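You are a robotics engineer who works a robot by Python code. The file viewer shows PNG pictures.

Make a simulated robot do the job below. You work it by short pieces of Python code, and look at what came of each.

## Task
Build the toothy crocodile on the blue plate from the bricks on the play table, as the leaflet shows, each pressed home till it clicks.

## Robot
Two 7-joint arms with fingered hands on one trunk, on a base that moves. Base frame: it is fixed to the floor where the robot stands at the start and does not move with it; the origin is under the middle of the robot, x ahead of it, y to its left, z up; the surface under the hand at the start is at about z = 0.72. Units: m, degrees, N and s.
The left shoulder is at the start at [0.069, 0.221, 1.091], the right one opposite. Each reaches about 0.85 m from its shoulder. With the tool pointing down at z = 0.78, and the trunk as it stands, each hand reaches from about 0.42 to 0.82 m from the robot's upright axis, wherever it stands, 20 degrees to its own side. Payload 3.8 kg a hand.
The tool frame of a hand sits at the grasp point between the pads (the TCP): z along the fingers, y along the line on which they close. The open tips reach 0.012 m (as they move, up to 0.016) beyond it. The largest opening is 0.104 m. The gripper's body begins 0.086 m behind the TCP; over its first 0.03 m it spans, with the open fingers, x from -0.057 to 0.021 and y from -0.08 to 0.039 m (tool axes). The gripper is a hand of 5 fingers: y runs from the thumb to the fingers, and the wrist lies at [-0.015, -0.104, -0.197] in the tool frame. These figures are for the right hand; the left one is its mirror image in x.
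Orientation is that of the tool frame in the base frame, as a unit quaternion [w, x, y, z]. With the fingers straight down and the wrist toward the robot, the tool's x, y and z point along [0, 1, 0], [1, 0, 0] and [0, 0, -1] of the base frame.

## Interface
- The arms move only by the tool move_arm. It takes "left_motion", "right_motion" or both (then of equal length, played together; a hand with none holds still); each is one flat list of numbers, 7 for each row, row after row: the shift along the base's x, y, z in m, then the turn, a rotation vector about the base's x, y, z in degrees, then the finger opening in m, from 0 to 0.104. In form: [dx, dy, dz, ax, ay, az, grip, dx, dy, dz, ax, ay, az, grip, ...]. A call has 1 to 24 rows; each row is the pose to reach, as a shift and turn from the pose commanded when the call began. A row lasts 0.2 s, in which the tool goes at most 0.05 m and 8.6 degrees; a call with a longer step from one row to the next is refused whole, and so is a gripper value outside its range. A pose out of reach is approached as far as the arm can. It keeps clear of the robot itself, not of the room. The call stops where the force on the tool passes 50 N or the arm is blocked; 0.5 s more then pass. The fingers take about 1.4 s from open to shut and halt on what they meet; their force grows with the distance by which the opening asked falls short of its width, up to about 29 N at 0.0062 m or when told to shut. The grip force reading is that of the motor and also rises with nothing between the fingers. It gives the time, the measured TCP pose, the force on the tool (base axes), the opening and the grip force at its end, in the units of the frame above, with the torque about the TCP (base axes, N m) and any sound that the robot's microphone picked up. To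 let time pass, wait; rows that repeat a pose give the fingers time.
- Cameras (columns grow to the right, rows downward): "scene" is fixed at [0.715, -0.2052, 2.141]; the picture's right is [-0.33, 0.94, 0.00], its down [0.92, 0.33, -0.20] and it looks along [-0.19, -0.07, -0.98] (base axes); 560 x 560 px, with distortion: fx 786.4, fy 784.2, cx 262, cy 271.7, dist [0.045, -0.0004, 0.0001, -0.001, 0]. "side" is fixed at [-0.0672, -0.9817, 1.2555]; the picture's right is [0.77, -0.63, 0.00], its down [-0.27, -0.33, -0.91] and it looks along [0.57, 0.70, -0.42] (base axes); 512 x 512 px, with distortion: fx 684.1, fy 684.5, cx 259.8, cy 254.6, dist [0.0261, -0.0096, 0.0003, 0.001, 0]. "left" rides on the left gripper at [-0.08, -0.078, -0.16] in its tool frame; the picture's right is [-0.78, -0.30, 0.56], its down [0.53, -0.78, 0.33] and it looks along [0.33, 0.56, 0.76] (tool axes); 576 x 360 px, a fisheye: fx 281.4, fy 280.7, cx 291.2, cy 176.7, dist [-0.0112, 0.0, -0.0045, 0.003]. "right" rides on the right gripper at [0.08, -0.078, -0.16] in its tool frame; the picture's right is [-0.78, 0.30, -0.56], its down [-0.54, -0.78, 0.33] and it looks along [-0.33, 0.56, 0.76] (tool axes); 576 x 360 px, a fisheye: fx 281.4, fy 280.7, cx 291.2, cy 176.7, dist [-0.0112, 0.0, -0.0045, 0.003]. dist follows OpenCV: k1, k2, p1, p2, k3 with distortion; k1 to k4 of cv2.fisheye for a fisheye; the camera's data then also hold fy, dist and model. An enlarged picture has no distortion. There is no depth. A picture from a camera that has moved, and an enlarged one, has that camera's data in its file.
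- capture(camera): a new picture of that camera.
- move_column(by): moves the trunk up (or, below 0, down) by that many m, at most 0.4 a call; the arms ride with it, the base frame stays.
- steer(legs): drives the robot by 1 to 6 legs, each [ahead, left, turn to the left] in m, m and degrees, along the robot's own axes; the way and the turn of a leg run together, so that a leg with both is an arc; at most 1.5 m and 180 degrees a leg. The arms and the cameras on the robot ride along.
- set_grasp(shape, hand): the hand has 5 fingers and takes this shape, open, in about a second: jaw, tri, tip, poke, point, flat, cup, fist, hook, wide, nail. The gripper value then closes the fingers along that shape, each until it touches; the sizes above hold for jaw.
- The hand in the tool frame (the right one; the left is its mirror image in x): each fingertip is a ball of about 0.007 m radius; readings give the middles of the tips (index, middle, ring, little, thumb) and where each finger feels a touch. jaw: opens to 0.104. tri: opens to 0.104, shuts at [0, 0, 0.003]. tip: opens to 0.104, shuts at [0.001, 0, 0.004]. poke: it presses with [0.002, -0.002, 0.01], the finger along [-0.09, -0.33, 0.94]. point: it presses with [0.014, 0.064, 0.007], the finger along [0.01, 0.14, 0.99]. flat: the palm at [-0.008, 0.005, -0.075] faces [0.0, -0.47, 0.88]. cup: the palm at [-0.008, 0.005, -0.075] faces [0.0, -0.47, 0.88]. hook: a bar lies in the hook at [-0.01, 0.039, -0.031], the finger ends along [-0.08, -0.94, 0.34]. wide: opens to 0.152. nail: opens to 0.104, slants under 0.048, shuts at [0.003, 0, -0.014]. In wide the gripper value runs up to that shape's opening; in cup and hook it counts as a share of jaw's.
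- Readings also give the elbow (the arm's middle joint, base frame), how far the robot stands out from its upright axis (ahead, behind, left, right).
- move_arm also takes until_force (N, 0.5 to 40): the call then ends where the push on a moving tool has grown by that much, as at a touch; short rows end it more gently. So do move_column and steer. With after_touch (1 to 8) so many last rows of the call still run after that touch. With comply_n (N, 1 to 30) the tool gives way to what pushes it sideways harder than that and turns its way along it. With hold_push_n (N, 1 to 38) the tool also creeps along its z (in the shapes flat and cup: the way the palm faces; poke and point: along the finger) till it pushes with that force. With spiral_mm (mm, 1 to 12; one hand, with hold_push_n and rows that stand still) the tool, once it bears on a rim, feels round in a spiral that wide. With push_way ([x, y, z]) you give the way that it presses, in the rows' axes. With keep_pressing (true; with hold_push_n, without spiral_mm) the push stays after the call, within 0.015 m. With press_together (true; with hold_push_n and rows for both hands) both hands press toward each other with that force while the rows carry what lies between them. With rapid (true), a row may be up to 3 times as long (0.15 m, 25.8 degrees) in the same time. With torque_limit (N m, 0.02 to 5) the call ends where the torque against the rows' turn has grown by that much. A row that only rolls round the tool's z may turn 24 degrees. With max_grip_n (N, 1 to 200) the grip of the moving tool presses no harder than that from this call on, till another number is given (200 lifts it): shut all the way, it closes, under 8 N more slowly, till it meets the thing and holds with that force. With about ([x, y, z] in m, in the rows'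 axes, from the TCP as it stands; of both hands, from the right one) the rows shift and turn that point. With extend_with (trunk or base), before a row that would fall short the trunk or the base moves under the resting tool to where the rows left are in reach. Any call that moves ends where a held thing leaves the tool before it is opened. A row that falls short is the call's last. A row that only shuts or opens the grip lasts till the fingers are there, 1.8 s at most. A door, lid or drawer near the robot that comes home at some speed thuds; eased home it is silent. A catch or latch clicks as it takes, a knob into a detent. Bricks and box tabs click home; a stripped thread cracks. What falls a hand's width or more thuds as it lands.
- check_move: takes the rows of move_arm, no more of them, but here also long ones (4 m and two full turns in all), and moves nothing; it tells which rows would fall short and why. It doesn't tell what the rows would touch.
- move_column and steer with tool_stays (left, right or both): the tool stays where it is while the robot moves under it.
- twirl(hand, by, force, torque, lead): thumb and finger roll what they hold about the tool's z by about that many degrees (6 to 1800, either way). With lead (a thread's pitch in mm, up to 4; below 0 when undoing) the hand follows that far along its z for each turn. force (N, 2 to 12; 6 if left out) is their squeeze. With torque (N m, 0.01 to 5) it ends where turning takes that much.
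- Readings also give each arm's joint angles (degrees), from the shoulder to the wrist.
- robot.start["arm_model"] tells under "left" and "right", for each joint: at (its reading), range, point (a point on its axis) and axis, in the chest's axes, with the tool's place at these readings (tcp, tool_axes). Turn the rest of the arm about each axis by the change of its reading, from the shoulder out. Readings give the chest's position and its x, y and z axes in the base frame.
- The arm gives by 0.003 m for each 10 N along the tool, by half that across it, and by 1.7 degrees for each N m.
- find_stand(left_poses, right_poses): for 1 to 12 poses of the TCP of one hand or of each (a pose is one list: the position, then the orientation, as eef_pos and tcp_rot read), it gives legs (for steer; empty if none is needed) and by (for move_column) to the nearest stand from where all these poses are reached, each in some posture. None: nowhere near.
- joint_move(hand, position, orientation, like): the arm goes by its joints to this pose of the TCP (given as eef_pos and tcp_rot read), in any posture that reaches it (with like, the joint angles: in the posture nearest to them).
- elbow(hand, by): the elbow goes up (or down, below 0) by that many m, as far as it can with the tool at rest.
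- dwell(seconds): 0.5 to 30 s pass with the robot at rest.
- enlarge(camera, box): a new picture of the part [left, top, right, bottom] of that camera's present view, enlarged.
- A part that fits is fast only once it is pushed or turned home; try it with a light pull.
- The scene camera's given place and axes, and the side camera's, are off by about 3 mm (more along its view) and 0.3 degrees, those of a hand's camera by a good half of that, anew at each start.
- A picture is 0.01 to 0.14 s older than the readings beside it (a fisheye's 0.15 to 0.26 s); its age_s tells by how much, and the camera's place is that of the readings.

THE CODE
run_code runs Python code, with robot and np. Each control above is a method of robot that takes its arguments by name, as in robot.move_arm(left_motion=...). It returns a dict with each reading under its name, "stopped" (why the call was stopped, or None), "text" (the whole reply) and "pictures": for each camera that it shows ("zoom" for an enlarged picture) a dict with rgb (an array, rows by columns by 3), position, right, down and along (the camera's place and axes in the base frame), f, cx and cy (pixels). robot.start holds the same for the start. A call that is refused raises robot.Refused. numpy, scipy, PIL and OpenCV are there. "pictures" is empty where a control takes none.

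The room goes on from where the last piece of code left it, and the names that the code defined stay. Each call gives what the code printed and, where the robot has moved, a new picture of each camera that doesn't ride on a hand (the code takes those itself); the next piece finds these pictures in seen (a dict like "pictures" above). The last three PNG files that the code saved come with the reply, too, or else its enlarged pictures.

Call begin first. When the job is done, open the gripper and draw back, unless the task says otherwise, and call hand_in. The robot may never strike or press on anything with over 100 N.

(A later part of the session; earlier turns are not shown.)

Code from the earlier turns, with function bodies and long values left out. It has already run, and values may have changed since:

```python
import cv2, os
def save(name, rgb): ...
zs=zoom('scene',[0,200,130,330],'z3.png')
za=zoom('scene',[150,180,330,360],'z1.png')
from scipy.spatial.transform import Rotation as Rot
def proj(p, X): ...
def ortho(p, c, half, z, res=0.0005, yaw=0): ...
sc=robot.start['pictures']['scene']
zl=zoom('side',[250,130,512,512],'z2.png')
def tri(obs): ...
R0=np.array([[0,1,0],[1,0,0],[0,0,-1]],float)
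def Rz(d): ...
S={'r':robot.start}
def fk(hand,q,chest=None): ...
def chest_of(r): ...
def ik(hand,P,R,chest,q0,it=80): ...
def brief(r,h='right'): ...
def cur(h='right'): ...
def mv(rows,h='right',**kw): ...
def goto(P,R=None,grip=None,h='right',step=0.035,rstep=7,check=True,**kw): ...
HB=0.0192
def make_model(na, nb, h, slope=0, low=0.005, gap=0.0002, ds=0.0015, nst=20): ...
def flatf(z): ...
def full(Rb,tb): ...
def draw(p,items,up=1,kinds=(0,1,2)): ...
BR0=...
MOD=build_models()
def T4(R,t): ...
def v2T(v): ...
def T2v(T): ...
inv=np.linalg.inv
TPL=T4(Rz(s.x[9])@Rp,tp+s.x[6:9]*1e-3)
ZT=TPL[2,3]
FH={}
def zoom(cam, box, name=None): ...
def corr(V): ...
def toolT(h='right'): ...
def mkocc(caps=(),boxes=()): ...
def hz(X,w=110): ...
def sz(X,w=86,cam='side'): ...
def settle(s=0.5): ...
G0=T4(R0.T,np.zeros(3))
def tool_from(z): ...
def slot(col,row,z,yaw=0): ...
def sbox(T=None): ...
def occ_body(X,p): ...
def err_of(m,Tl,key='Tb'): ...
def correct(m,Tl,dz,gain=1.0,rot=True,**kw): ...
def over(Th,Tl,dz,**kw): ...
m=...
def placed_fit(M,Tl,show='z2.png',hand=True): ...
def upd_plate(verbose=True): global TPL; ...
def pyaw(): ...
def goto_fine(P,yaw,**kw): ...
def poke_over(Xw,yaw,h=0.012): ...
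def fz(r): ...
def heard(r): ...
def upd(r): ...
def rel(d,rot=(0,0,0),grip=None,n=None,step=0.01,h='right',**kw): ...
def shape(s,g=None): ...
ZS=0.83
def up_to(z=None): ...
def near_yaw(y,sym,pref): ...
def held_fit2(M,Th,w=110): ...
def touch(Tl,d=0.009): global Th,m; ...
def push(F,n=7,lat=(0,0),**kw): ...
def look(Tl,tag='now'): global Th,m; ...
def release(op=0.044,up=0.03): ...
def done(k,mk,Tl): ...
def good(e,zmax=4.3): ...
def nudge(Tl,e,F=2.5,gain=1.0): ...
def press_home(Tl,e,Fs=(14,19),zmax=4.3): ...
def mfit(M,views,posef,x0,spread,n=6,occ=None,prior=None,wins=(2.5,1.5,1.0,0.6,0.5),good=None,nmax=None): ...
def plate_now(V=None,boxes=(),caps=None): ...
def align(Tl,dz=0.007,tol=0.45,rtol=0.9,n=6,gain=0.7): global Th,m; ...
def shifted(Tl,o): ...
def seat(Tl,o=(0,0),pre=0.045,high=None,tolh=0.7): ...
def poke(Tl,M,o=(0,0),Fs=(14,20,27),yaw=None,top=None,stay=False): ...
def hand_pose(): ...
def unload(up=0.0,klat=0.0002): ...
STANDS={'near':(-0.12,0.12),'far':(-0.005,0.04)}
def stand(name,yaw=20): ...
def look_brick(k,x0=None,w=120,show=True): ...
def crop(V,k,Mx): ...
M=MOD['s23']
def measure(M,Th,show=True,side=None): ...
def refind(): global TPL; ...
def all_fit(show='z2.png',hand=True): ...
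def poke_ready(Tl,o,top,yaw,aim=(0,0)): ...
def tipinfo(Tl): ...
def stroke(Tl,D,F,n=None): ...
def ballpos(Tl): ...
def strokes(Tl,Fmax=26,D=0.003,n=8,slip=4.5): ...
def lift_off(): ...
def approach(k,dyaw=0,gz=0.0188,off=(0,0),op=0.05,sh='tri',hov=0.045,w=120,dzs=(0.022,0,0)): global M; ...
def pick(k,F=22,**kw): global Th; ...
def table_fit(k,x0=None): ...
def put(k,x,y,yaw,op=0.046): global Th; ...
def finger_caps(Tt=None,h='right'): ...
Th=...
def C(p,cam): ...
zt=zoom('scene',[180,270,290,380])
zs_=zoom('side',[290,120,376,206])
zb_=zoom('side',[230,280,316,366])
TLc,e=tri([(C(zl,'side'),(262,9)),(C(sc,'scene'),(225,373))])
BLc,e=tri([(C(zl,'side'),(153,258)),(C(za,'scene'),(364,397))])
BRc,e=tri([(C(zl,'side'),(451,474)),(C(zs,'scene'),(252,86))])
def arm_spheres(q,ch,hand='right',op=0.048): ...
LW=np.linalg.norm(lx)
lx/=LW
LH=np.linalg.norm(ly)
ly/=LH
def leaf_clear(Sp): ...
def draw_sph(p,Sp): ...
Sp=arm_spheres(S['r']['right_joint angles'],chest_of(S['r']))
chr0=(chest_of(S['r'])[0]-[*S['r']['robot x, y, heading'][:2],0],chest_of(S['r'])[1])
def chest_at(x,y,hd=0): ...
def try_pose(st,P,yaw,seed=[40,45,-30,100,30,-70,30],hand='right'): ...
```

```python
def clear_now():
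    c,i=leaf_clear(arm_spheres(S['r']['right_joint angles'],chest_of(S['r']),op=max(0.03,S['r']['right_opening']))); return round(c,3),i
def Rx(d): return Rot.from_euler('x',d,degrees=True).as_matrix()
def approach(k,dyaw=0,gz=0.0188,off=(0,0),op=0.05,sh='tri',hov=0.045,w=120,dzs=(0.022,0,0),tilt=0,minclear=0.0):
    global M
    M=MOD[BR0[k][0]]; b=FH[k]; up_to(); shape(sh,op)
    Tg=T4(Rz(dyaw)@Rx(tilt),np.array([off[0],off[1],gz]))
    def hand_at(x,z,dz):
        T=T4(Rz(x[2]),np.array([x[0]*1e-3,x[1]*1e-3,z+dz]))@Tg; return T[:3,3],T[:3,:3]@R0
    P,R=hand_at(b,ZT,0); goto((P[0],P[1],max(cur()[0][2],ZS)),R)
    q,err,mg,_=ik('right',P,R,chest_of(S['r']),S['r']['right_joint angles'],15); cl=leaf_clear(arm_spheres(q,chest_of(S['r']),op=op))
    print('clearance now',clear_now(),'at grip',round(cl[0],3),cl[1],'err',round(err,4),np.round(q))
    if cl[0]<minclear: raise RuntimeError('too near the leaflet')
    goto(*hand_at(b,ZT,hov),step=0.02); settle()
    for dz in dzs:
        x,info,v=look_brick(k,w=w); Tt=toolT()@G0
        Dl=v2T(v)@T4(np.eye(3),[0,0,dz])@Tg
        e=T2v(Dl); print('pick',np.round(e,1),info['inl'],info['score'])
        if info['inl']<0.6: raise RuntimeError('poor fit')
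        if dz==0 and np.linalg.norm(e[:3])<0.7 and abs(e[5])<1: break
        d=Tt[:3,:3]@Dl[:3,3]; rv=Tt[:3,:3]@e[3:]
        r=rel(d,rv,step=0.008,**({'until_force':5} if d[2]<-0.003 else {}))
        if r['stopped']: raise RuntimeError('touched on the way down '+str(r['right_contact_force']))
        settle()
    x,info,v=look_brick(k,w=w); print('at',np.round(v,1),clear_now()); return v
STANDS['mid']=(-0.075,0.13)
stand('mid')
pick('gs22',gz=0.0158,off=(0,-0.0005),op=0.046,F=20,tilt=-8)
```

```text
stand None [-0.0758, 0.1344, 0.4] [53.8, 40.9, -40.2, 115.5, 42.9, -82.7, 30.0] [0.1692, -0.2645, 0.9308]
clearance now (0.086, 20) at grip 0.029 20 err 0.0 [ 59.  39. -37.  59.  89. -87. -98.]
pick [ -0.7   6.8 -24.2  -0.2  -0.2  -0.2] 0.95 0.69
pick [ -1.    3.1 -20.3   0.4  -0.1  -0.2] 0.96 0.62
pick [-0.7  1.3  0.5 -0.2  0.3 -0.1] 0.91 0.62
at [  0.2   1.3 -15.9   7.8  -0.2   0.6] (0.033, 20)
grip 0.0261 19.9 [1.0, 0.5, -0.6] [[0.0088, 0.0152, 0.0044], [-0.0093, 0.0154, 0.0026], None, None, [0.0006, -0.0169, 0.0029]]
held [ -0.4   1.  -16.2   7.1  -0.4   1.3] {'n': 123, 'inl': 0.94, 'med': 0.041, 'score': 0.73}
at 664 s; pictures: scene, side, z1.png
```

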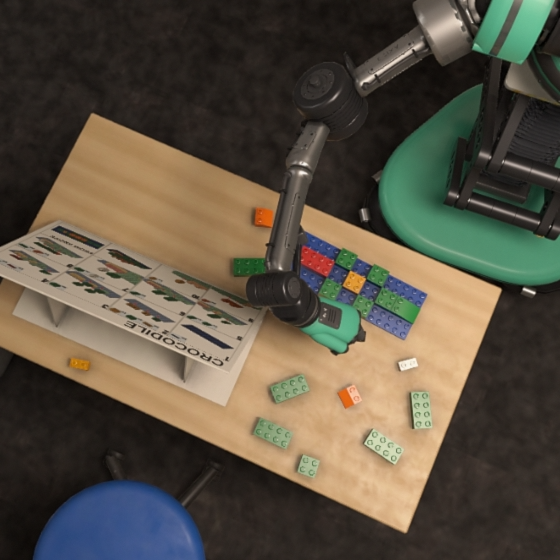

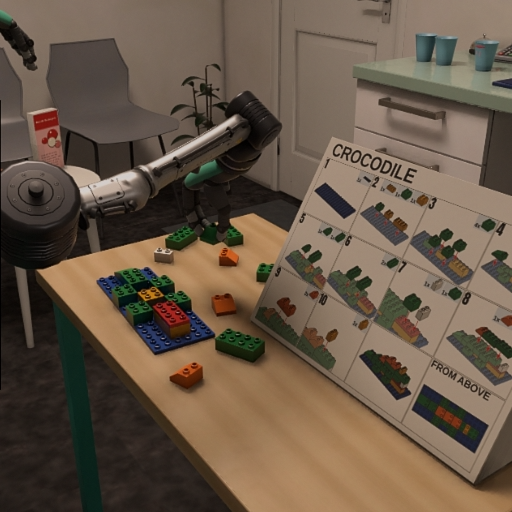

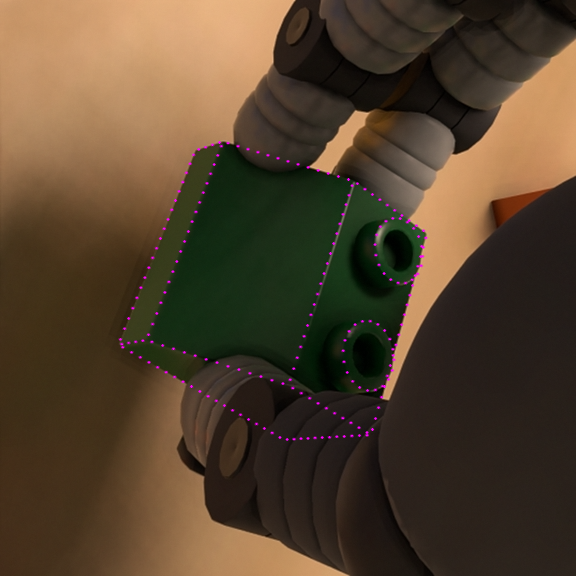

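```python
stand('near')
Tl=slot(3.5,2.5,HB)
if seat(Tl):
    e=touch(Tl); c=press_home(Tl,e,Fs=(13,18)); print('click',c)
```

```text
stand None [-0.1151, 0.1209, -0.2] [54.1, 41.6, -40.7, 116.7, 43.1, -82.9, 30.2] [0.1228, -0.2807, 0.9321]
STOPPED stopped in row 4 (right hand): the force on the tool changed by as much as was asked; the commanded pose now lies on the row's line, as far along as the tool got
al [ 2.86 -0.98 12.94 -6.82  3.27 -9.8 ] [ 2.8  0.2 13.9] (0.57, 0.62, 0.35, 0.27) [  1.   -0.4 -17.   -0.    3.5  -8.1]
al [ 2.95 -2.69  7.   -7.29 -1.15 -5.07] [ 2.2 -1.8  8.3] (0.57, 0.6, 0.54, 0.56) [  2.5  -3.5 -20.5  -6.6   2.9 -12.5]
al [ 1.01 -1.21  5.52 -3.23 -0.26  3.9 ] [ 1.5 -1.3  4.9] (0.57, 0.63, 0.62, 0.62) [  2.8  -4.6 -20.3  -9.8   2.9  -8.3]
al [-3.45  0.88  3.48 -4.74  1.91 -0.9 ] [-3.5  1.   3.4] (0.59, 0.63, 0.42, 0.47) [  0.9  -3.1 -21.8 -13.9   5.   -9.8]
al [-0.67  0.54  3.19 -4.83 -3.43  0.07] [-0.8  0.7  2.6] (0.57, 0.66, 0.45, 0.3) [ -0.6  -3.2 -24.5 -18.7   2.   -8.8]
al [-2.17  0.29  6.15 -0.48 -0.12  0.07] [-2.4  0.4  6.1] (0.56, 0.66, 0.47, 0.31) [ -2.4  -3.3 -25.4 -18.9   2.   -8.8]
touch [-0.23  0.6   1.96  2.48 -7.02  0.13] (0.56, 0.66, 0.5, 0.27) [0.2, -0.1, 0.1]
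push 13 None [-1.1, 0.7, 12.3] [-0.01, -0.09, -0.03] [0.4082, -0.0814, 0.7703]
now [ 0.03  0.62  1.55  1.87 -8.89 -0.17] (0.56, 0.65, 0.54, 0.24) [ -0.4  -2.3 -23.4 -17.3  -6.3  -7.7]
push 18 None [-2.6, 1.8, 18.3] [-0.02, -0.16, -0.02] [0.4085, -0.0811, 0.7722]
now [-0.19  0.57  2.33  1.6  -9.03  0.02] (0.55, 0.64, 0.54, 0.27) [ -0.   -2.9 -22.8 -17.8  -6.1  -7.7]
click False
at 688 s; pictures: scene, side, z1.png
```

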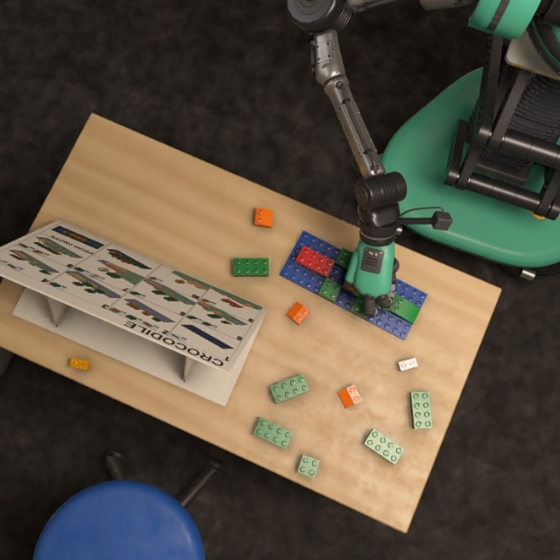

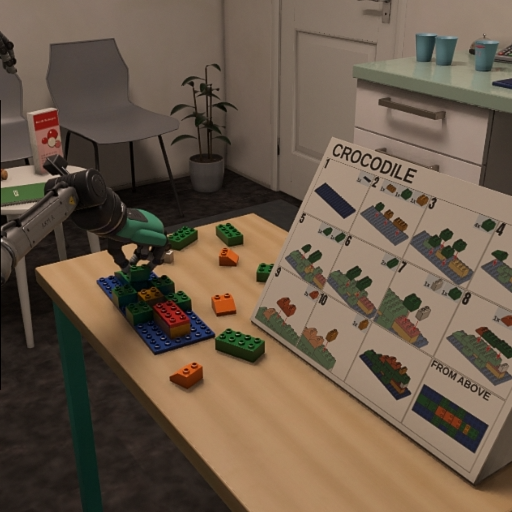

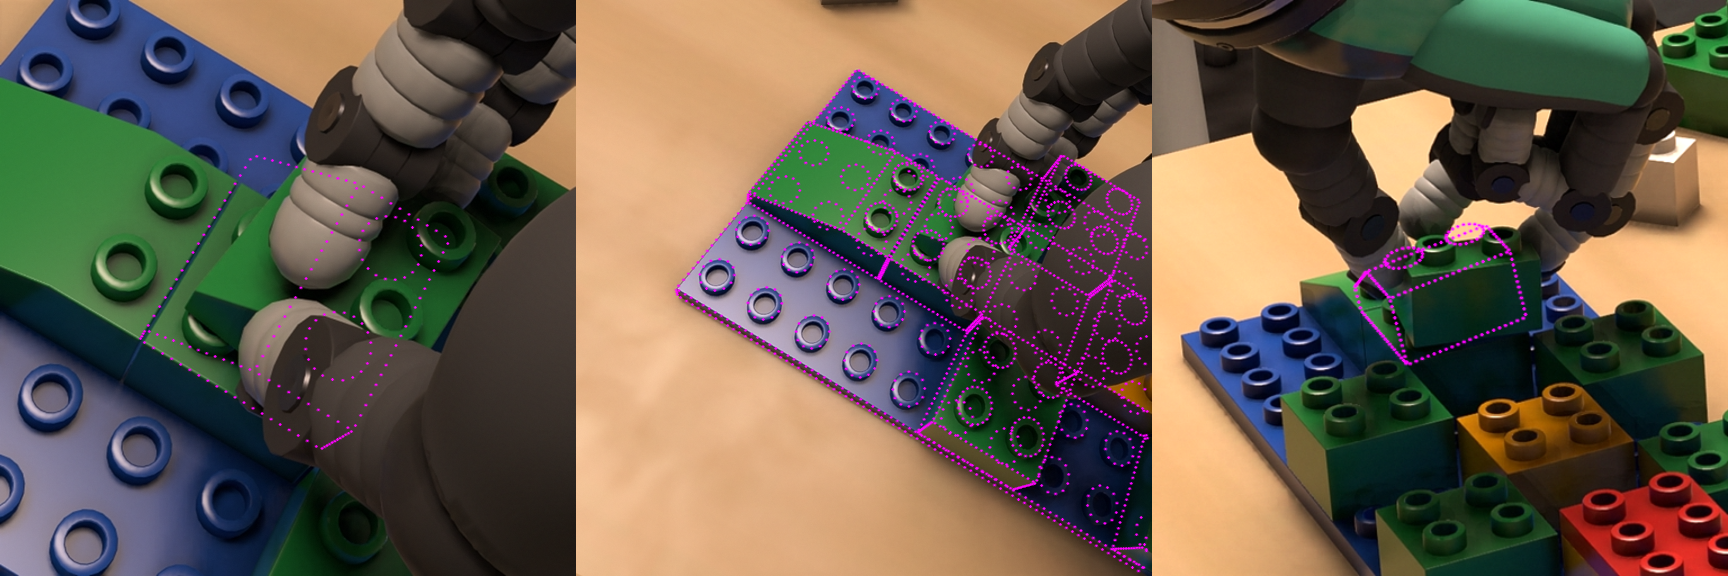

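```python
rel((0,0,0.009),step=0.003); r=settle(); brief(r); print(r['right_fingertips'],r.get('right_touch'))
c=cur()[0]-[0,0,0.008]; z=hz(c,110); s=sz(c,60); s2=sz(c,70,'scene')
Tt=tool_from(z); oc=mkocc(finger_caps(Tt),sbox()); best=[]
for yw in (-30,-20,-10):
  for rx in (-5,5):
    Tb=TPL@Tl@v2T([1,-3,5,rx,0,yw]); f=full(Tb[:3,:3],Tb[:3,3])
    x,info=mfit(M,[z,s],f,np.zeros(6),np.array([2,2,1.5,4,4,4]),n=8,occ=lambda X,p:oc(X,p)|occ_body(X,p),prior=[5,5,5,10,10,10])
    best.append((info['score'],T4(*f(x)))); print(info['score'],np.round(T2v(inv(TPL@Tl)@best[-1][1]),1))
Tb=max(best,key=lambda b:b[0])[1]
save('z1.png',np.hstack([cv2.resize(np.clip(draw(v,[(M,Tb[:3,:3],Tb[:3,3])])*1.5,0,255).astype(np.uint8),(576,576)) for v in (z,s,s2)]))
```

```text
{'stopped': None, 'eef_pos': [0.4075, -0.0833, 0.7726], 'tcp_rot': [-0.09, 0.695, 0.7, 0.135], 'contact_force': [-1.0, 1.3, 6.0], 'moment': [0.05, -0.06, 0.01], 'opening': 0.0157, 'grasp_force': 29.3}
[[0.0072, -0.0003, -0.0012], [-0.0123, 0.024, 0.0052], [-0.0246, -0.004, -0.0661], [-0.0371, -0.0049, -0.072], [0.0026, -0.0128, 0.0015]] [[0.0032, -0.0002, 0.0068], [-0.0112, 0.0199, 0.005], None, None, [0.0009, -0.0095, 0.0021]]
0.28 [ -1.7  -2.9   5.7   0.4   1.3 -24.4]
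0.34 [ -3.9  -5.5   7.3   0.6   2.7 -22.1]
0.37 [  2.   -4.7   5.6   1.1   4.8 -17.4]
0.33 [  5.9   0.8   2.3   0.5   2.4 -21.8]
0.28 [-1.4 -4.9  5.1  2.1 -0.8 -8.9]
0.46 [  4.5  -2.5   4.2   2.1   7.4 -11.5]
at 689 s; pictures: scene, side, z1.png
```

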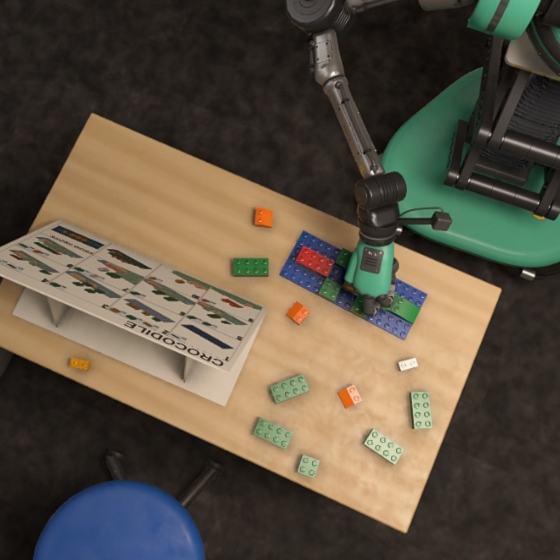

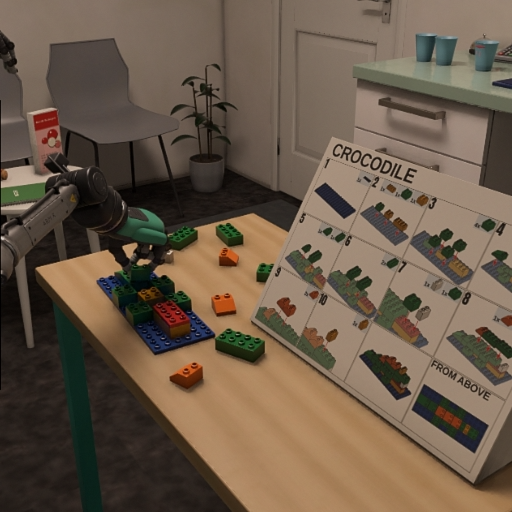

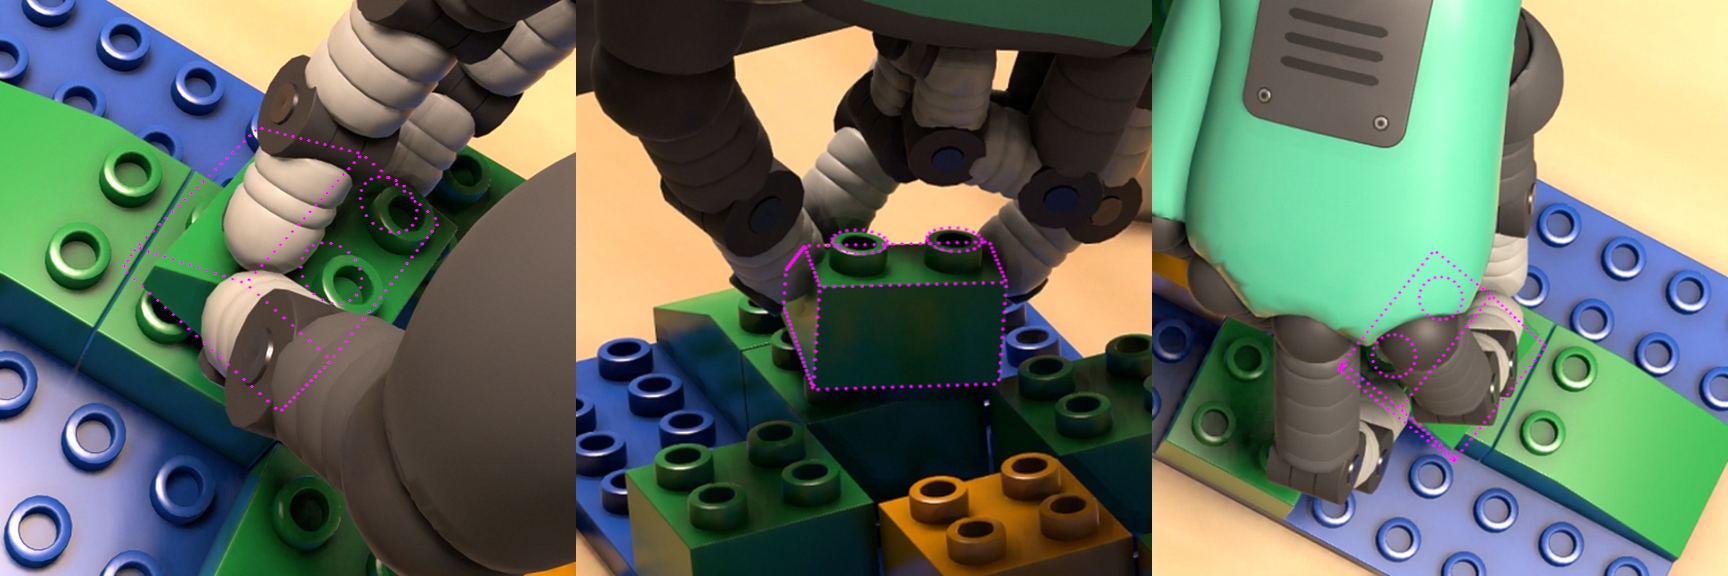

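```python
mv([[0,0,0,0,0,0,0]]*2,max_grip_n=16)
r=rel((0,0,0.013),step=0.003); r=settle(); brief(r); print(r.get('right_touch'))
save('z1.png',np.clip(sz(cur()[0]-[0,0,0.008],60)['rgb']*1.6,0,255))
t=r.get('right_touch')
if not r['stopped'] and t and t[4] is not None and t[1] is not None:
    r=rel((0.095,-0.01,0),step=0.012); brief(r)
    r=rel((0,0,-0.028),step=0.007,until_force=3); brief(r)
    r=rel((0,0,-0.02),n=14,until_force=2.5); r=settle(); brief(r); print(r.get('right_touch'))
    save('z2.png',np.clip(sz(cur()[0]-[0,0,0.008],60)['rgb']*1.6,0,255))
```

```text
{'stopped': None, 'eef_pos': [0.4057, -0.0851, 0.7837], 'tcp_rot': [-0.091, 0.696, 0.701, 0.131], 'contact_force': [0.9, 0.7, 0.5], 'moment': [0.02, 0.04, -0.06], 'opening': 0.0193, 'grasp_force': 16.6}
[[0.0033, 0.0031, 0.0079], [-0.008, 0.0188, 0.0048], None, None, [0.0007, -0.0115, 0.0019]]
{'stopped': None, 'eef_pos': [0.5043, -0.0916, 0.7805], 'tcp_rot': [-0.092, 0.696, 0.7, 0.131], 'contact_force': [0.4, -0.6, 0.8], 'moment': [-0.01, 0.0, 0.0], 'opening': 0.0183, 'grasp_force': 16.0}
{'stopped': None, 'eef_pos': [0.5009, -0.0936, 0.7535], 'tcp_rot': [-0.091, 0.696, 0.701, 0.131], 'contact_force': [-0.5, 0.3, 0.3], 'moment': [-0.01, 0.03, -0.01], 'opening': 0.0183, 'grasp_force': 16.0}
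{'stopped': None, 'eef_pos': [0.5022, -0.0937, 0.7436], 'tcp_rot': [-0.09, 0.697, 0.7, 0.132], 'contact_force': [0.3, -0.5, 1.7], 'moment': [-0.01, -0.02, -0.01], 'opening': 0.0186, 'grasp_force': 16.2}
[[0.0012, 0.0015, 0.0076], [-0.0085, 0.018, 0.0056], None, None, [0.0008, -0.0122, 0.0027]]
at 699 s; pictures: scene, side, z1.png, z2.png
```

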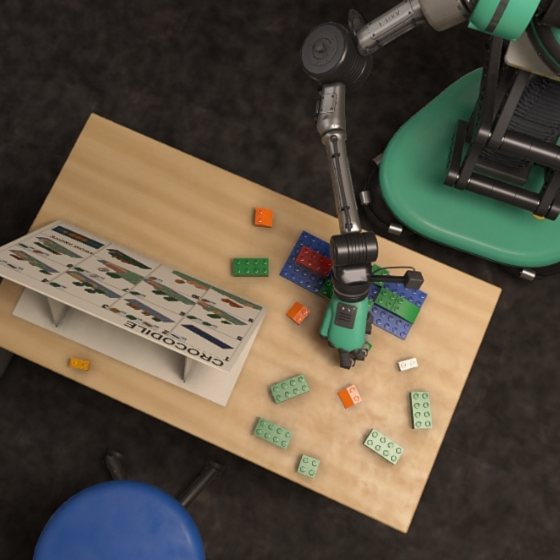

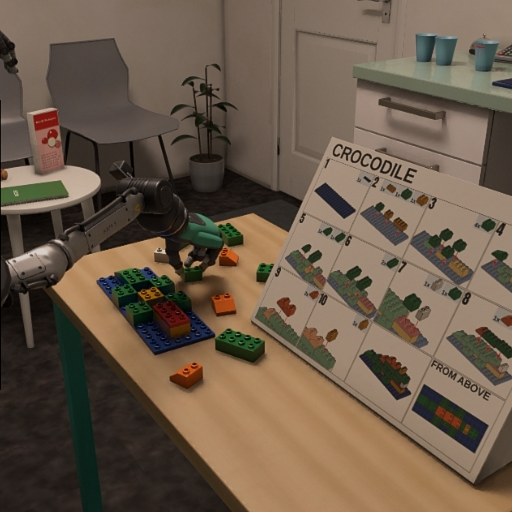

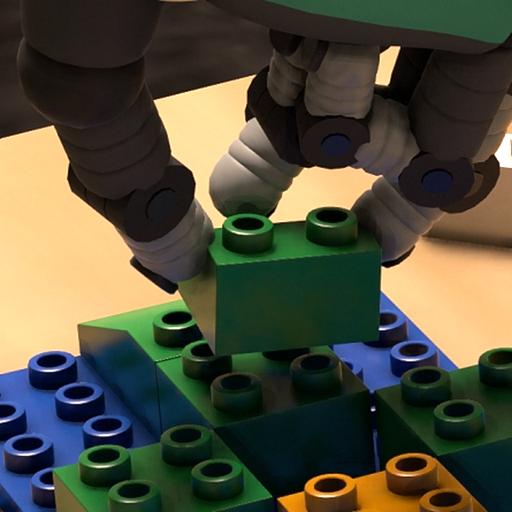

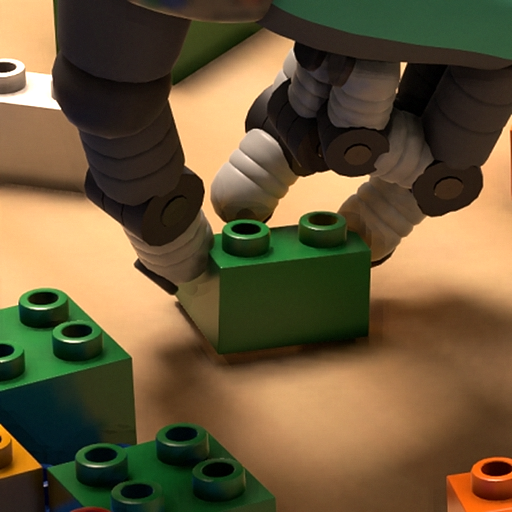

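```python
r=mv([[0,0,0.0005,0,0,0,0.024],[0,0,0.002,0,0,0,0.032],[0,0,0.004,0,0,0,0.042],[0,0,0.005,0,0,0,0.05],[0,0,0.005,0,0,0,0.05]]); r=settle(); brief(r); print(r.get('right_touch'))
rel((0,0,0.05),step=0.008); goto((0.38,0.04,0.85),0)
def scene_find(k,x0,rad=0.04,yaws=range(0,360,15)):
    M=MOD[BR0[k][0]]; X=np.array([x0[0],x0[1],ZT+0.01]); V=[sz(X,94,'scene'),sz(X,100)]
    im=ortho(V[0],X,rad,ZT+0.015,res=0.0005).astype(float); bg=np.median(im.reshape(-1,3),0)
    ch_=im/im.sum(2,keepdims=True); mk=(np.linalg.norm(ch_-bg/bg.sum(),axis=2)>0.06).astype(np.uint8)
    mk=cv2.morphologyEx(mk,cv2.MORPH_OPEN,np.ones((5,5),np.uint8)); n,lab,st,cen=cv2.connectedComponentsWithStats(mk)
    i=1+int(np.argmin([np.linalg.norm(cen[j]-rad/0.0005)+(1e3 if st[j,4]<800 else 0) for j in range(1,n)]))
    cx=(X[0]+rad-cen[i][1]*0.0005)*1e3; cy=(X[1]+rad-cen[i][0]*0.0005)*1e3; res=[]
    for yw in yaws:
        x,info=mfit(M,V,flatf(ZT),[cx,cy,yw],np.array([1.5,1.5,3]),n=2,wins=(4,2.5,1.5,0.8)); res.append((info['score'],x))
    s,x=max(res,key=lambda r:r[0]); x[2]=(x[2]+180)%360-180; FH[k]=x; print(k,np.round(x,1),s)
    save('z1.png',np.hstack([cv2.resize(np.clip(draw(v,[(M,*flatf(ZT)(x))])*1.3,0,255).astype(np.uint8),(576,576)) for v in V]))
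scene_find('gs22',(0.50,-0.09),yaws=range(-60,31,10))
upd_plate(); o=all_fit(show=None)
```

```text
{'stopped': None, 'eef_pos': [0.501, -0.0946, 0.7476], 'tcp_rot': [-0.091, 0.696, 0.7, 0.131], 'contact_force': [-0.6, -0.6, -0.3], 'moment': [-0.04, 0.01, 0.03], 'opening': 0.0499, 'grasp_force': 0.1}
None
gs22 [506.6 -91.3 -12.5] 0.79
plate [ 399.04 -140.29   -8.62] [ 0.01 -0.    0.  ] {'n': 8047, 'inl': 0.83, 'med': 0.109, 'score': 0.7}
y24 [-0.02 -0.01  0.32  0.36  0.03  0.11] {'n': 541, 'inl': 0.9, 'med': 0.082, 'score': 0.77}
g22d [ 0.07  0.09 -0.01 -0.01 -0.18  0.  ] {'n': 883, 'inl': 0.9, 'med': 0.073, 'score': 0.77}
y22 [-0.01 -0.14 -0.1  -0.31 -0.02  0.27] {'n': 1092, 'inl': 0.84, 'med': 0.102, 'score': 0.73}
g22e [ 0.12 -0.11  0.07 -0.08 -0.26 -0.11] {'n': 803, 'inl': 0.88, 'med': 0.073, 'score': 0.76}
g22f [ 0.16  0.04  0.03  0.03 -0.23  0.11] {'n': 989, 'inl': 0.9, 'med': 0.059, 'score': 0.78}
g22c [ 0.15  0.05  0.09  0.01 -0.52  0.04] {'n': 1078, 'inl': 0.9, 'med': 0.078, 'score': 0.74}
g22a [ 0.14  0.04  0.16 -0.03 -0.18 -0.08] {'n': 924, 'inl': 0.84, 'med': 0.092, 'score': 0.72}
gs23 [ 0.04 -0.01  0.47  1.38  0.1   0.  ] {'n': 651, 'inl': 0.81, 'med': 0.088, 'score': 0.62}
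red [ 0.08 -0.08  0.15  0.21 -0.56  0.16] {'n': 1415, 'inl': 0.8, 'med': 0.146, 'score': 0.68}
at 705 s; pictures: scene, side, z1.png
```

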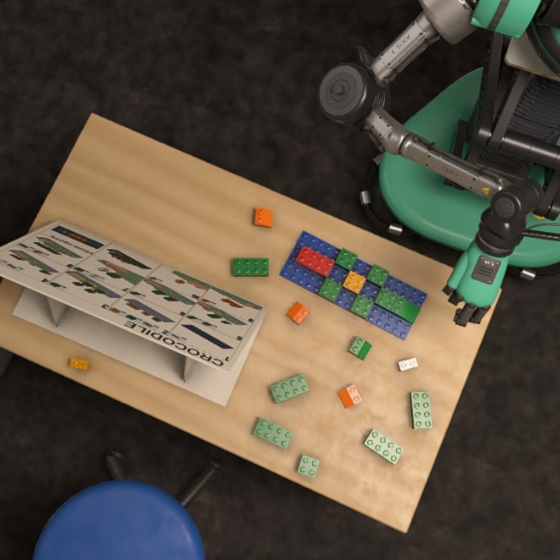

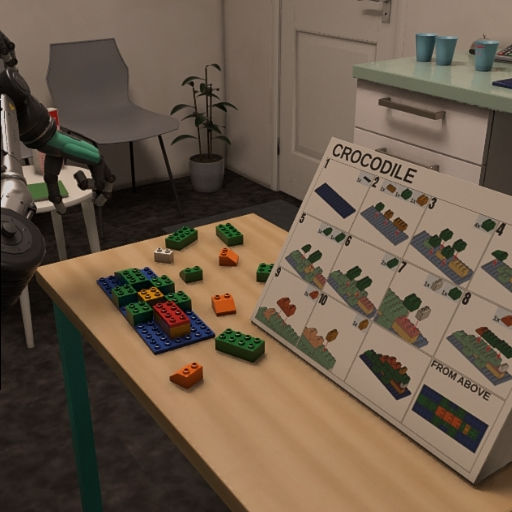

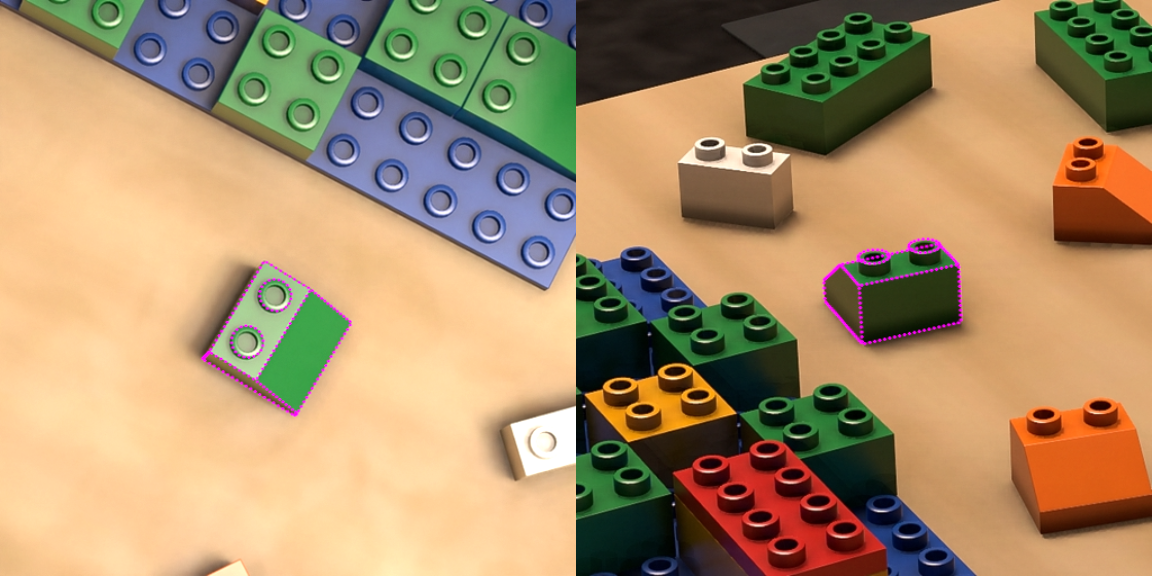

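```python
MOD['s23']=make_model(2,3,HB,2,low=0.007,gap=0.0006)
def guard(m,Th0):
    d=T2v(inv(Th0)@m['Th'])
    if m['q'][2]<0.55 or m['q'][1]<0.42: raise RuntimeError('poor fit %s'%(m['q'],))
    if np.linalg.norm(d[:3])>4.5 or np.linalg.norm(d[3:])>9: raise RuntimeError('brick moved in the hand %s'%np.round(d,1))
def align(Tl,dz=0.007,tol=0.45,rtol=0.9,n=6,gain=0.7):
    global Th,m
    for i in range(n):
        m=measure(M,Th); e=err_of(m,Tl); print('al',np.round(e,2),np.round(err_of(m,Tl,'Tb_hand')[:3],1),m['q'],np.round(T2v(m['Th']),1))
        guard(m,Th); Th=m['Th']
        if np.hypot(e[0],e[1])<tol and np.abs(e[3:]).max()<rtol and abs(e[2]-dz*1e3)<1.5: return True
        if i<n-1:
            r=correct(m,Tl,dz,gain=gain if np.linalg.norm(e[:3]-[0,0,dz*1e3])<2 else 0.95); r=settle(0.6)
            if np.linalg.norm(r['right_contact_force'])>4: print('contact while aligning',r['right_contact_force'])
    return False
def recheck():
    global Th
    T2,info,z,Tb=held_fit2(M,Th); d=T2v(inv(Th)@T2); print('in hand',np.round(T2v(T2),1),info['score'],S['r']['right_opening'])
    if info['score']<0.55 or np.linalg.norm(d[:3])>4.5 or np.linalg.norm(d[3:])>9:
        save('z1.png',draw(z,[(M,Tb[:3,:3],Tb[:3,3])])); raise RuntimeError('brick moved in the hand')
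    Th=T2
def seat(Tl,o=(0,0),pre=0.045,high=None,tolh=0.7,nh=5):
    up_to(); Ts=shifted(Tl,o); T=TPL@Ts@inv(Th)@inv(G0)
    goto((T[0,3],T[1,3],max(cur()[0][2],T[2,3]+pre)),T[:3,:3]); settle(); recheck()
    if high:
        over(Th,Ts,high+0.005,step=0.015); settle(); align(Ts,high,tol=tolh,n=nh)
        r=rel((0,0,0.008-high),step=0.002,until_force=4); settle()
        if r['stopped']: print('touched early',r['right_contact_force']); look(Tl); return False
    else:
        over(Th,Ts,0.03,step=0.02); over(Th,Ts,0.013,step=0.01,until_force=5); settle()
    align(Tl); return True
def good(e,zmax=4.3): return np.hypot(e[0],e[1])<0.7 and abs(e[5])<1.8 and e[2]<zmax and np.abs(e[3:5]).max()<4 and m['q'][2]>0.55
pick('gs22',sh='tip',gz=0.0175,off=(0,-0.003),op=0.046,F=18)
for i in range(2): settle(2); recheck()
```

```text
clearance now (0.131, 34) at grip 0.117 34 err 0.0 [ 53.  38. -48.  92.  25. -72.  53.]
pick [  1.7   2.4 -25.   -0.2   0.3   0. ] 0.99 0.83
pick [ -0.1  -0.4 -21.6  -0.1   0.3  -0.1] 0.92 0.78
pick [-1.3 -0.1 -1.   0.1 -0.1 -0.1] 0.89 0.73
at [  0.1   3.  -17.5   0.1  -0.1  -0.2] (0.116, 34)
grip 0.0274 17.9 [-0.3, -0.8, 0.5] [[-0.0008, 0.0156, 0.0025], None, None, None, [0.0, -0.0156, 0.0031]]
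held [  0.2   2.6 -17.5   0.9  -0.6   0.2] {'n': 151, 'inl': 0.81, 'med': 0.048, 'score': 0.71}
in hand [ -0.2   2.5 -17.9   0.9   0.9   0.2] 0.72 0.027
in hand [ -0.2   2.5 -17.9   0.9   1.    0.2] 0.72 0.027
at 725 s; pictures: scene, side, z1.png
```

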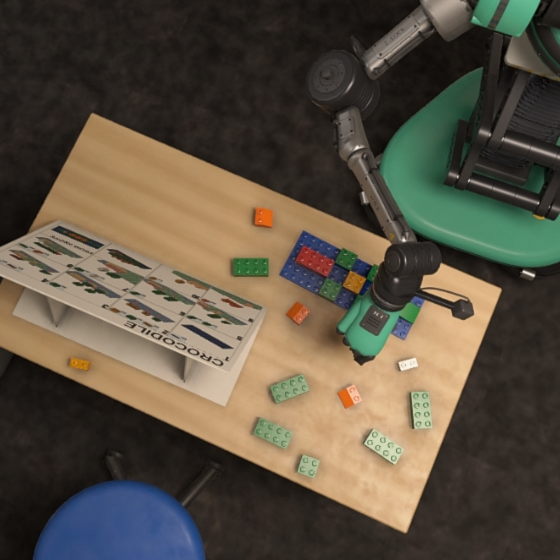

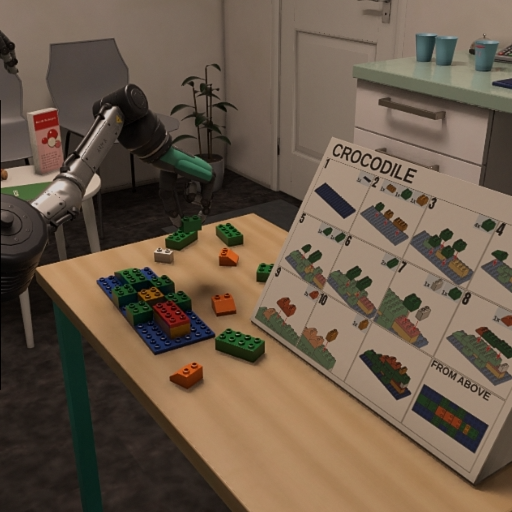

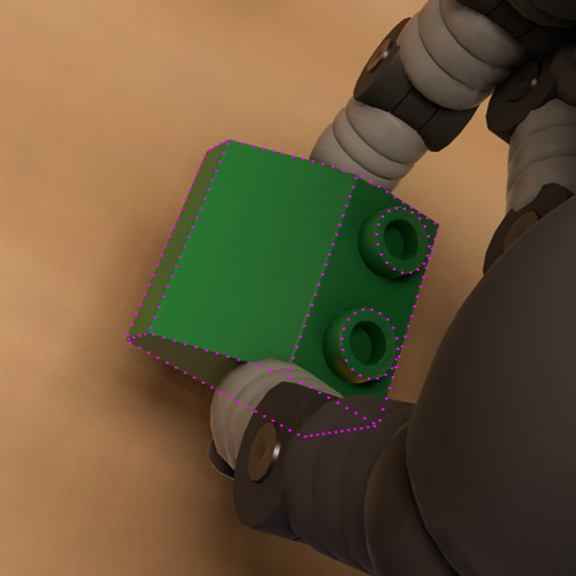

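```python
Tl=slot(3.5,2.5,HB)
if seat(Tl):
    e=touch(Tl)
```

```text
in hand [ -0.2   2.5 -17.5   0.8   1.6   0.4] 0.76 0.0267
al [-0.18  1.39 12.93 -0.12 -0.29  0.03] [-0.1  1.3 12.7] (0.57, 0.63, 0.77, 0.62) [ -0.4   2.7 -16.9   0.4   1.6   0.6]
al [ 0.23 -0.41  6.37 -0.04  0.05 -0.05] [ 0.3 -0.5  6.1] (0.57, 0.62, 0.74, 0.59) [ -0.4   2.7 -16.9   0.4   1.6   0.4]
al [-1.12 -1.33  6.6  -0.05  0.06 -0.06] [-1.1 -1.4  6.4] (0.57, 0.63, 0.75, 0.61) [ -0.4   2.7 -16.9   0.4   1.6   0.4]
al [ 0.06 -0.65  6.79 -0.11  0.04 -0.04] [ 0.1 -0.7  6.5] (0.57, 0.63, 0.76, 0.6) [ -0.4   2.7 -16.8   0.3   1.6   0.5]
al [-0.48 -1.    6.81 -0.04  0.05  0.  ] [-0.5 -1.   6.6] (0.57, 0.63, 0.75, 0.58) [ -0.3   2.7 -16.9   0.4   1.6   0.5]
al [-1.43 -0.42  7.94  0.01  0.07 -0.11] [-1.3 -0.5  7.7] (0.57, 0.63, 0.75, 0.61) [ -0.4   2.7 -16.9   0.4   1.6   0.4]
touch [-0.14  0.16  3.6  -0.19  1.27  0.26] (0.58, 0.63, 0.73, 0.59) [0.2, -0.6, 2.2]
at 738 s; pictures: scene, side, z1.png
```

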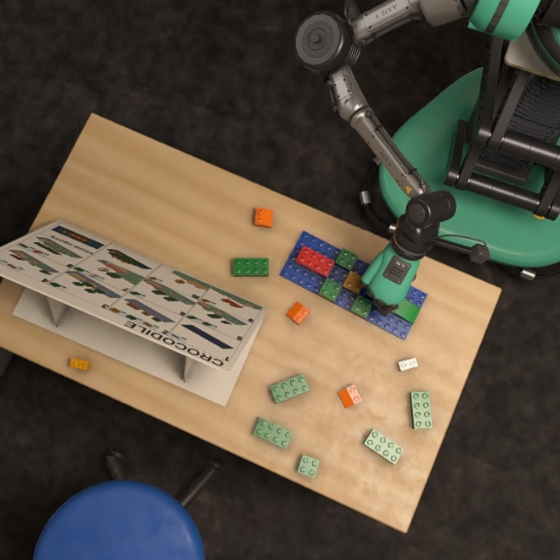

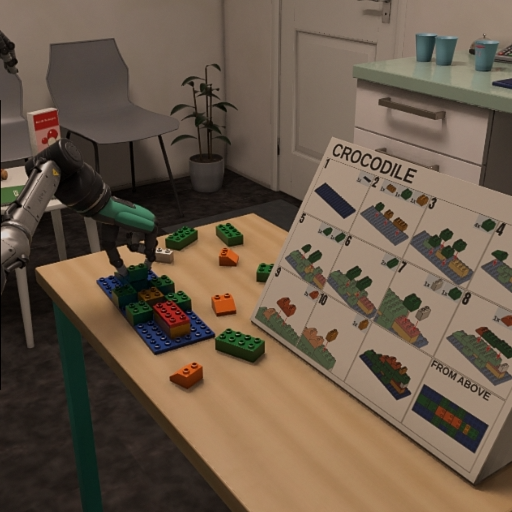

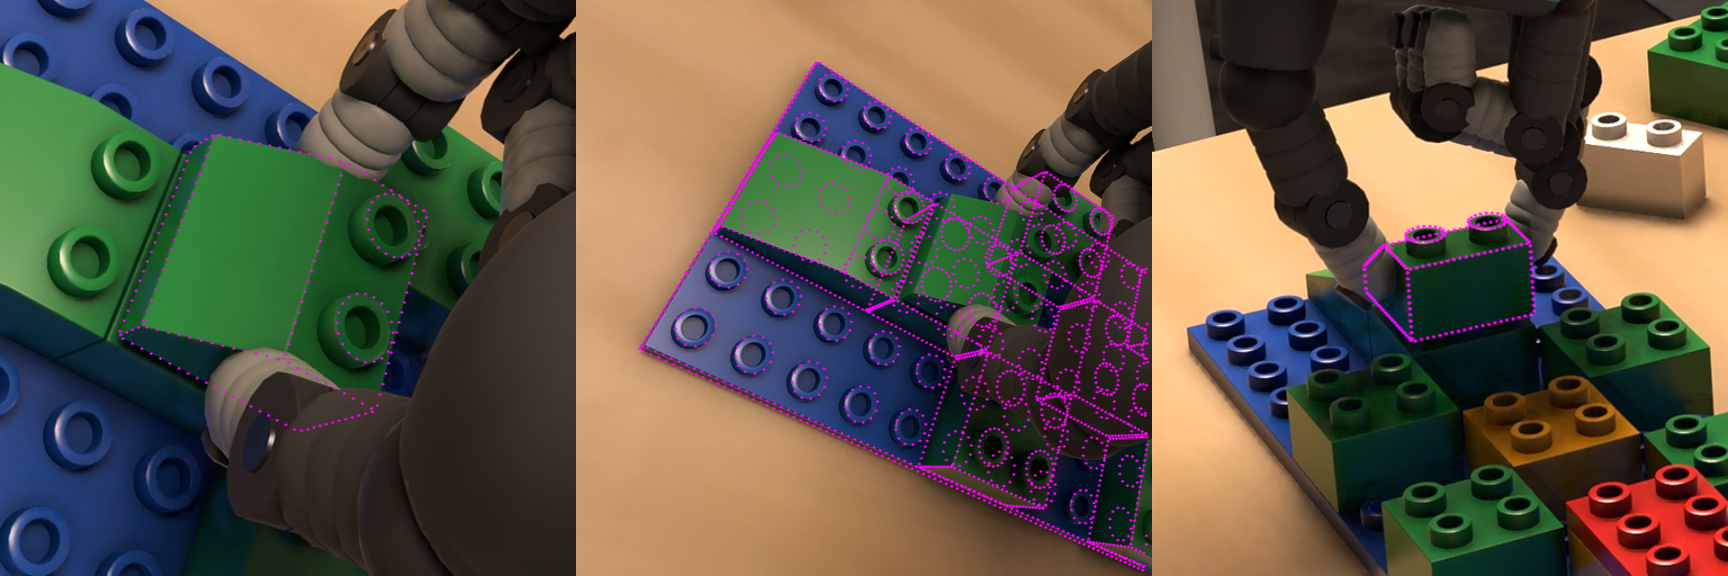

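```python
def hstrokes(Tl,Fmax=19,D=0.004,n=7,G=200,first=0.007):
    mv([[0,0,0,0,0,0,0]]*2,max_grip_n=G); T0_=Th.copy()
    for i in range(n):
        c0=S.get('click',0); d=first if i==0 else D
        r=rel((0,0,-d),n=int(np.ceil(d/0.0012)),until_force=14); r=settle()
        print('stroke',r['right_contact_force'],r['right_moment']); e=look(Tl)
        if S.get('click',0)>c0: return True
        dd=T2v(inv(T0_)@Th)
        if r['right_contact_force'][2]>Fmax or np.linalg.norm(dd[:3])>4.5 or np.abs(e[3:5]).max()>7 or m['q'][2]<0.5: break
    return False
c=hstrokes(Tl); print('click',c)
```

```text
stroke [-2.1, 0.4, 8.7] [0.04, -0.01, 0.02]
now [-0.06  0.15  0.88  1.57  1.18 -0.12] (0.57, 0.6, 0.74, 0.58) [  0.4   3.1 -16.3   1.9   2.9  -0.3]
HEARD click
stroke [-0.7, -0.7, 13.2] [0.02, -0.03, -0.01]
now [-0.08  0.19  0.39  0.74  0.38  0.1 ] (0.57, 0.6, 0.79, 0.54) [  0.7   2.7 -15.9   1.1   2.4  -0. ]
click True
at 742 s; pictures: scene, side, z1.png
```

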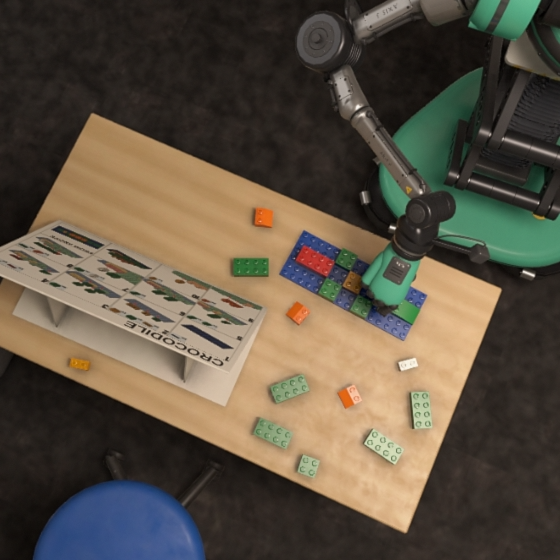

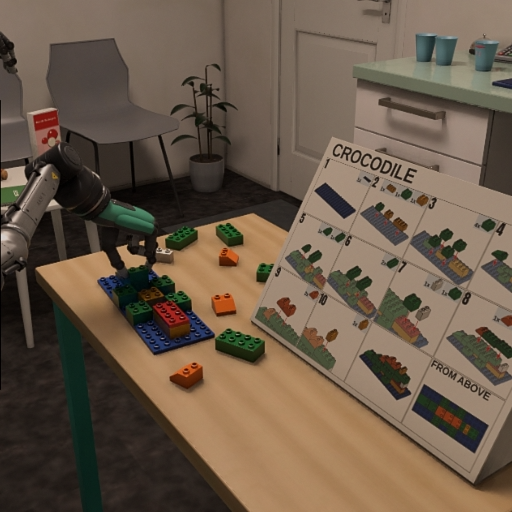

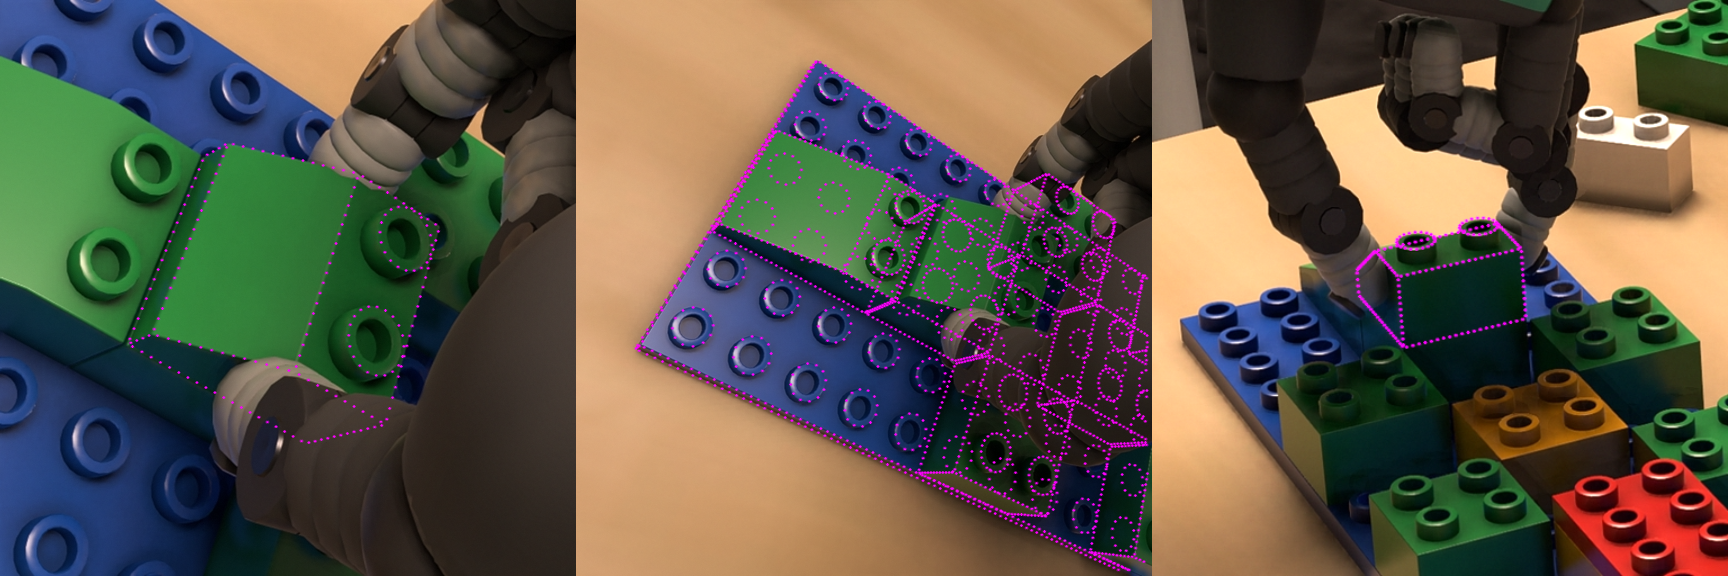

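```python
release(op=0.044); done('gs22','s22',Tl)
ZS=0.84
pick('g24d',dyaw=90,gz=0.0195,op=0.078,F=22,w=140)
Tl=slot(7.5,2.5,HB,-90)
if seat(Tl):
    e=touch(Tl)
```

```text
unload [-0.9 -0.3 12.5] 0.0 [0.4089, -0.0804, 0.7623]
   unload [-1.5  0.6  5.1] 0.03 [0.409, -0.0805, 0.7629]
   unload [-0.6  0.3  1.1] -0.01 [0.4086, -0.0793, 0.7635]
plate [ 399.   -140.57   -9.07] [-0.42 -0.22  0.11] {'n': 7320, 'inl': 0.82, 'med': 0.121, 'score': 0.61}
placed gs22 [-0.01  0.16  0.29  0.34  0.37  0.  ] {'n': 218, 'inl': 0.77, 'med': 0.139, 'score': 0.4}
clearance now (0.242, 20) at grip 0.216 20 err 0.0 [ 66.  17. -52.  62.  42. -57.  10.]
pick [ -0.2  -2.5 -22.4  -0.1   0.4  -0.7] 0.96 0.79
pick [ -1.7  -0.4 -20.5  -0.1   0.2  -0.1] 0.95 0.79
pick [ 0.1 -0.9  0.  -0.2 -0.3 -0.1] 0.97 0.77
at [  1.2   0.7 -19.2   0.5   0.  -89.6] (0.219, 20)
grip 0.0542 22.5 [-0.2, -0.5, 0.3] [[0.009, 0.0315, 0.004], [-0.0087, 0.0328, 0.0042], None, None, [0.0001, -0.0312, 0.0032]]
held [  1.3  -0.1 -19.2   0.3  -1.5 -89.7] {'n': 300, 'inl': 1.0, 'med': 0.037, 'score': 0.8}
in hand [  1.3  -0.3 -19.3   0.4  -1.1 -88.8] 0.84 0.0537
al [-1.39 -1.81 13.67 -0.25 -0.12 -0.93] [-1.2 -1.6 13.2] (0.53, 0.7, 0.82, 0.54) [  0.9   0.1 -18.5  -0.3  -0.7 -89.5]
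al [ 0.36  0.65  6.65 -0.29 -0.16 -0.13] [0.6 0.9 6.1] (0.53, 0.71, 0.82, 0.54) [  0.9   0.1 -18.5  -0.4  -0.7 -89.5]
al [ 0.37  0.72  6.72 -0.28 -0.17 -0.13] [0.5 0.9 6.3] (0.53, 0.71, 0.82, 0.54) [  0.9   0.1 -18.5  -0.4  -0.8 -89.5]
al [ 0.2   1.12  7.23  0.13  0.03 -0.12] [0.4 1.3 6.7] (0.53, 0.71, 0.82, 0.54) [  0.9   0.1 -18.6  -0.4  -0.7 -89.5]
al [-0.16 -0.06  6.86  0.13  0.07 -0.15] [0.1 0.3 6.2] (0.53, 0.7, 0.81, 0.55) [  0.9   0.1 -18.5  -0.4  -0.7 -89.5]
touch [ 0.12 -0.04  3.17  0.2  -0.49  0.57] (0.53, 0.71, 0.84, 0.56) [0.2, -1.4, 1.2]
at 777 s; pictures: scene, side, z2.png, z1.png
```

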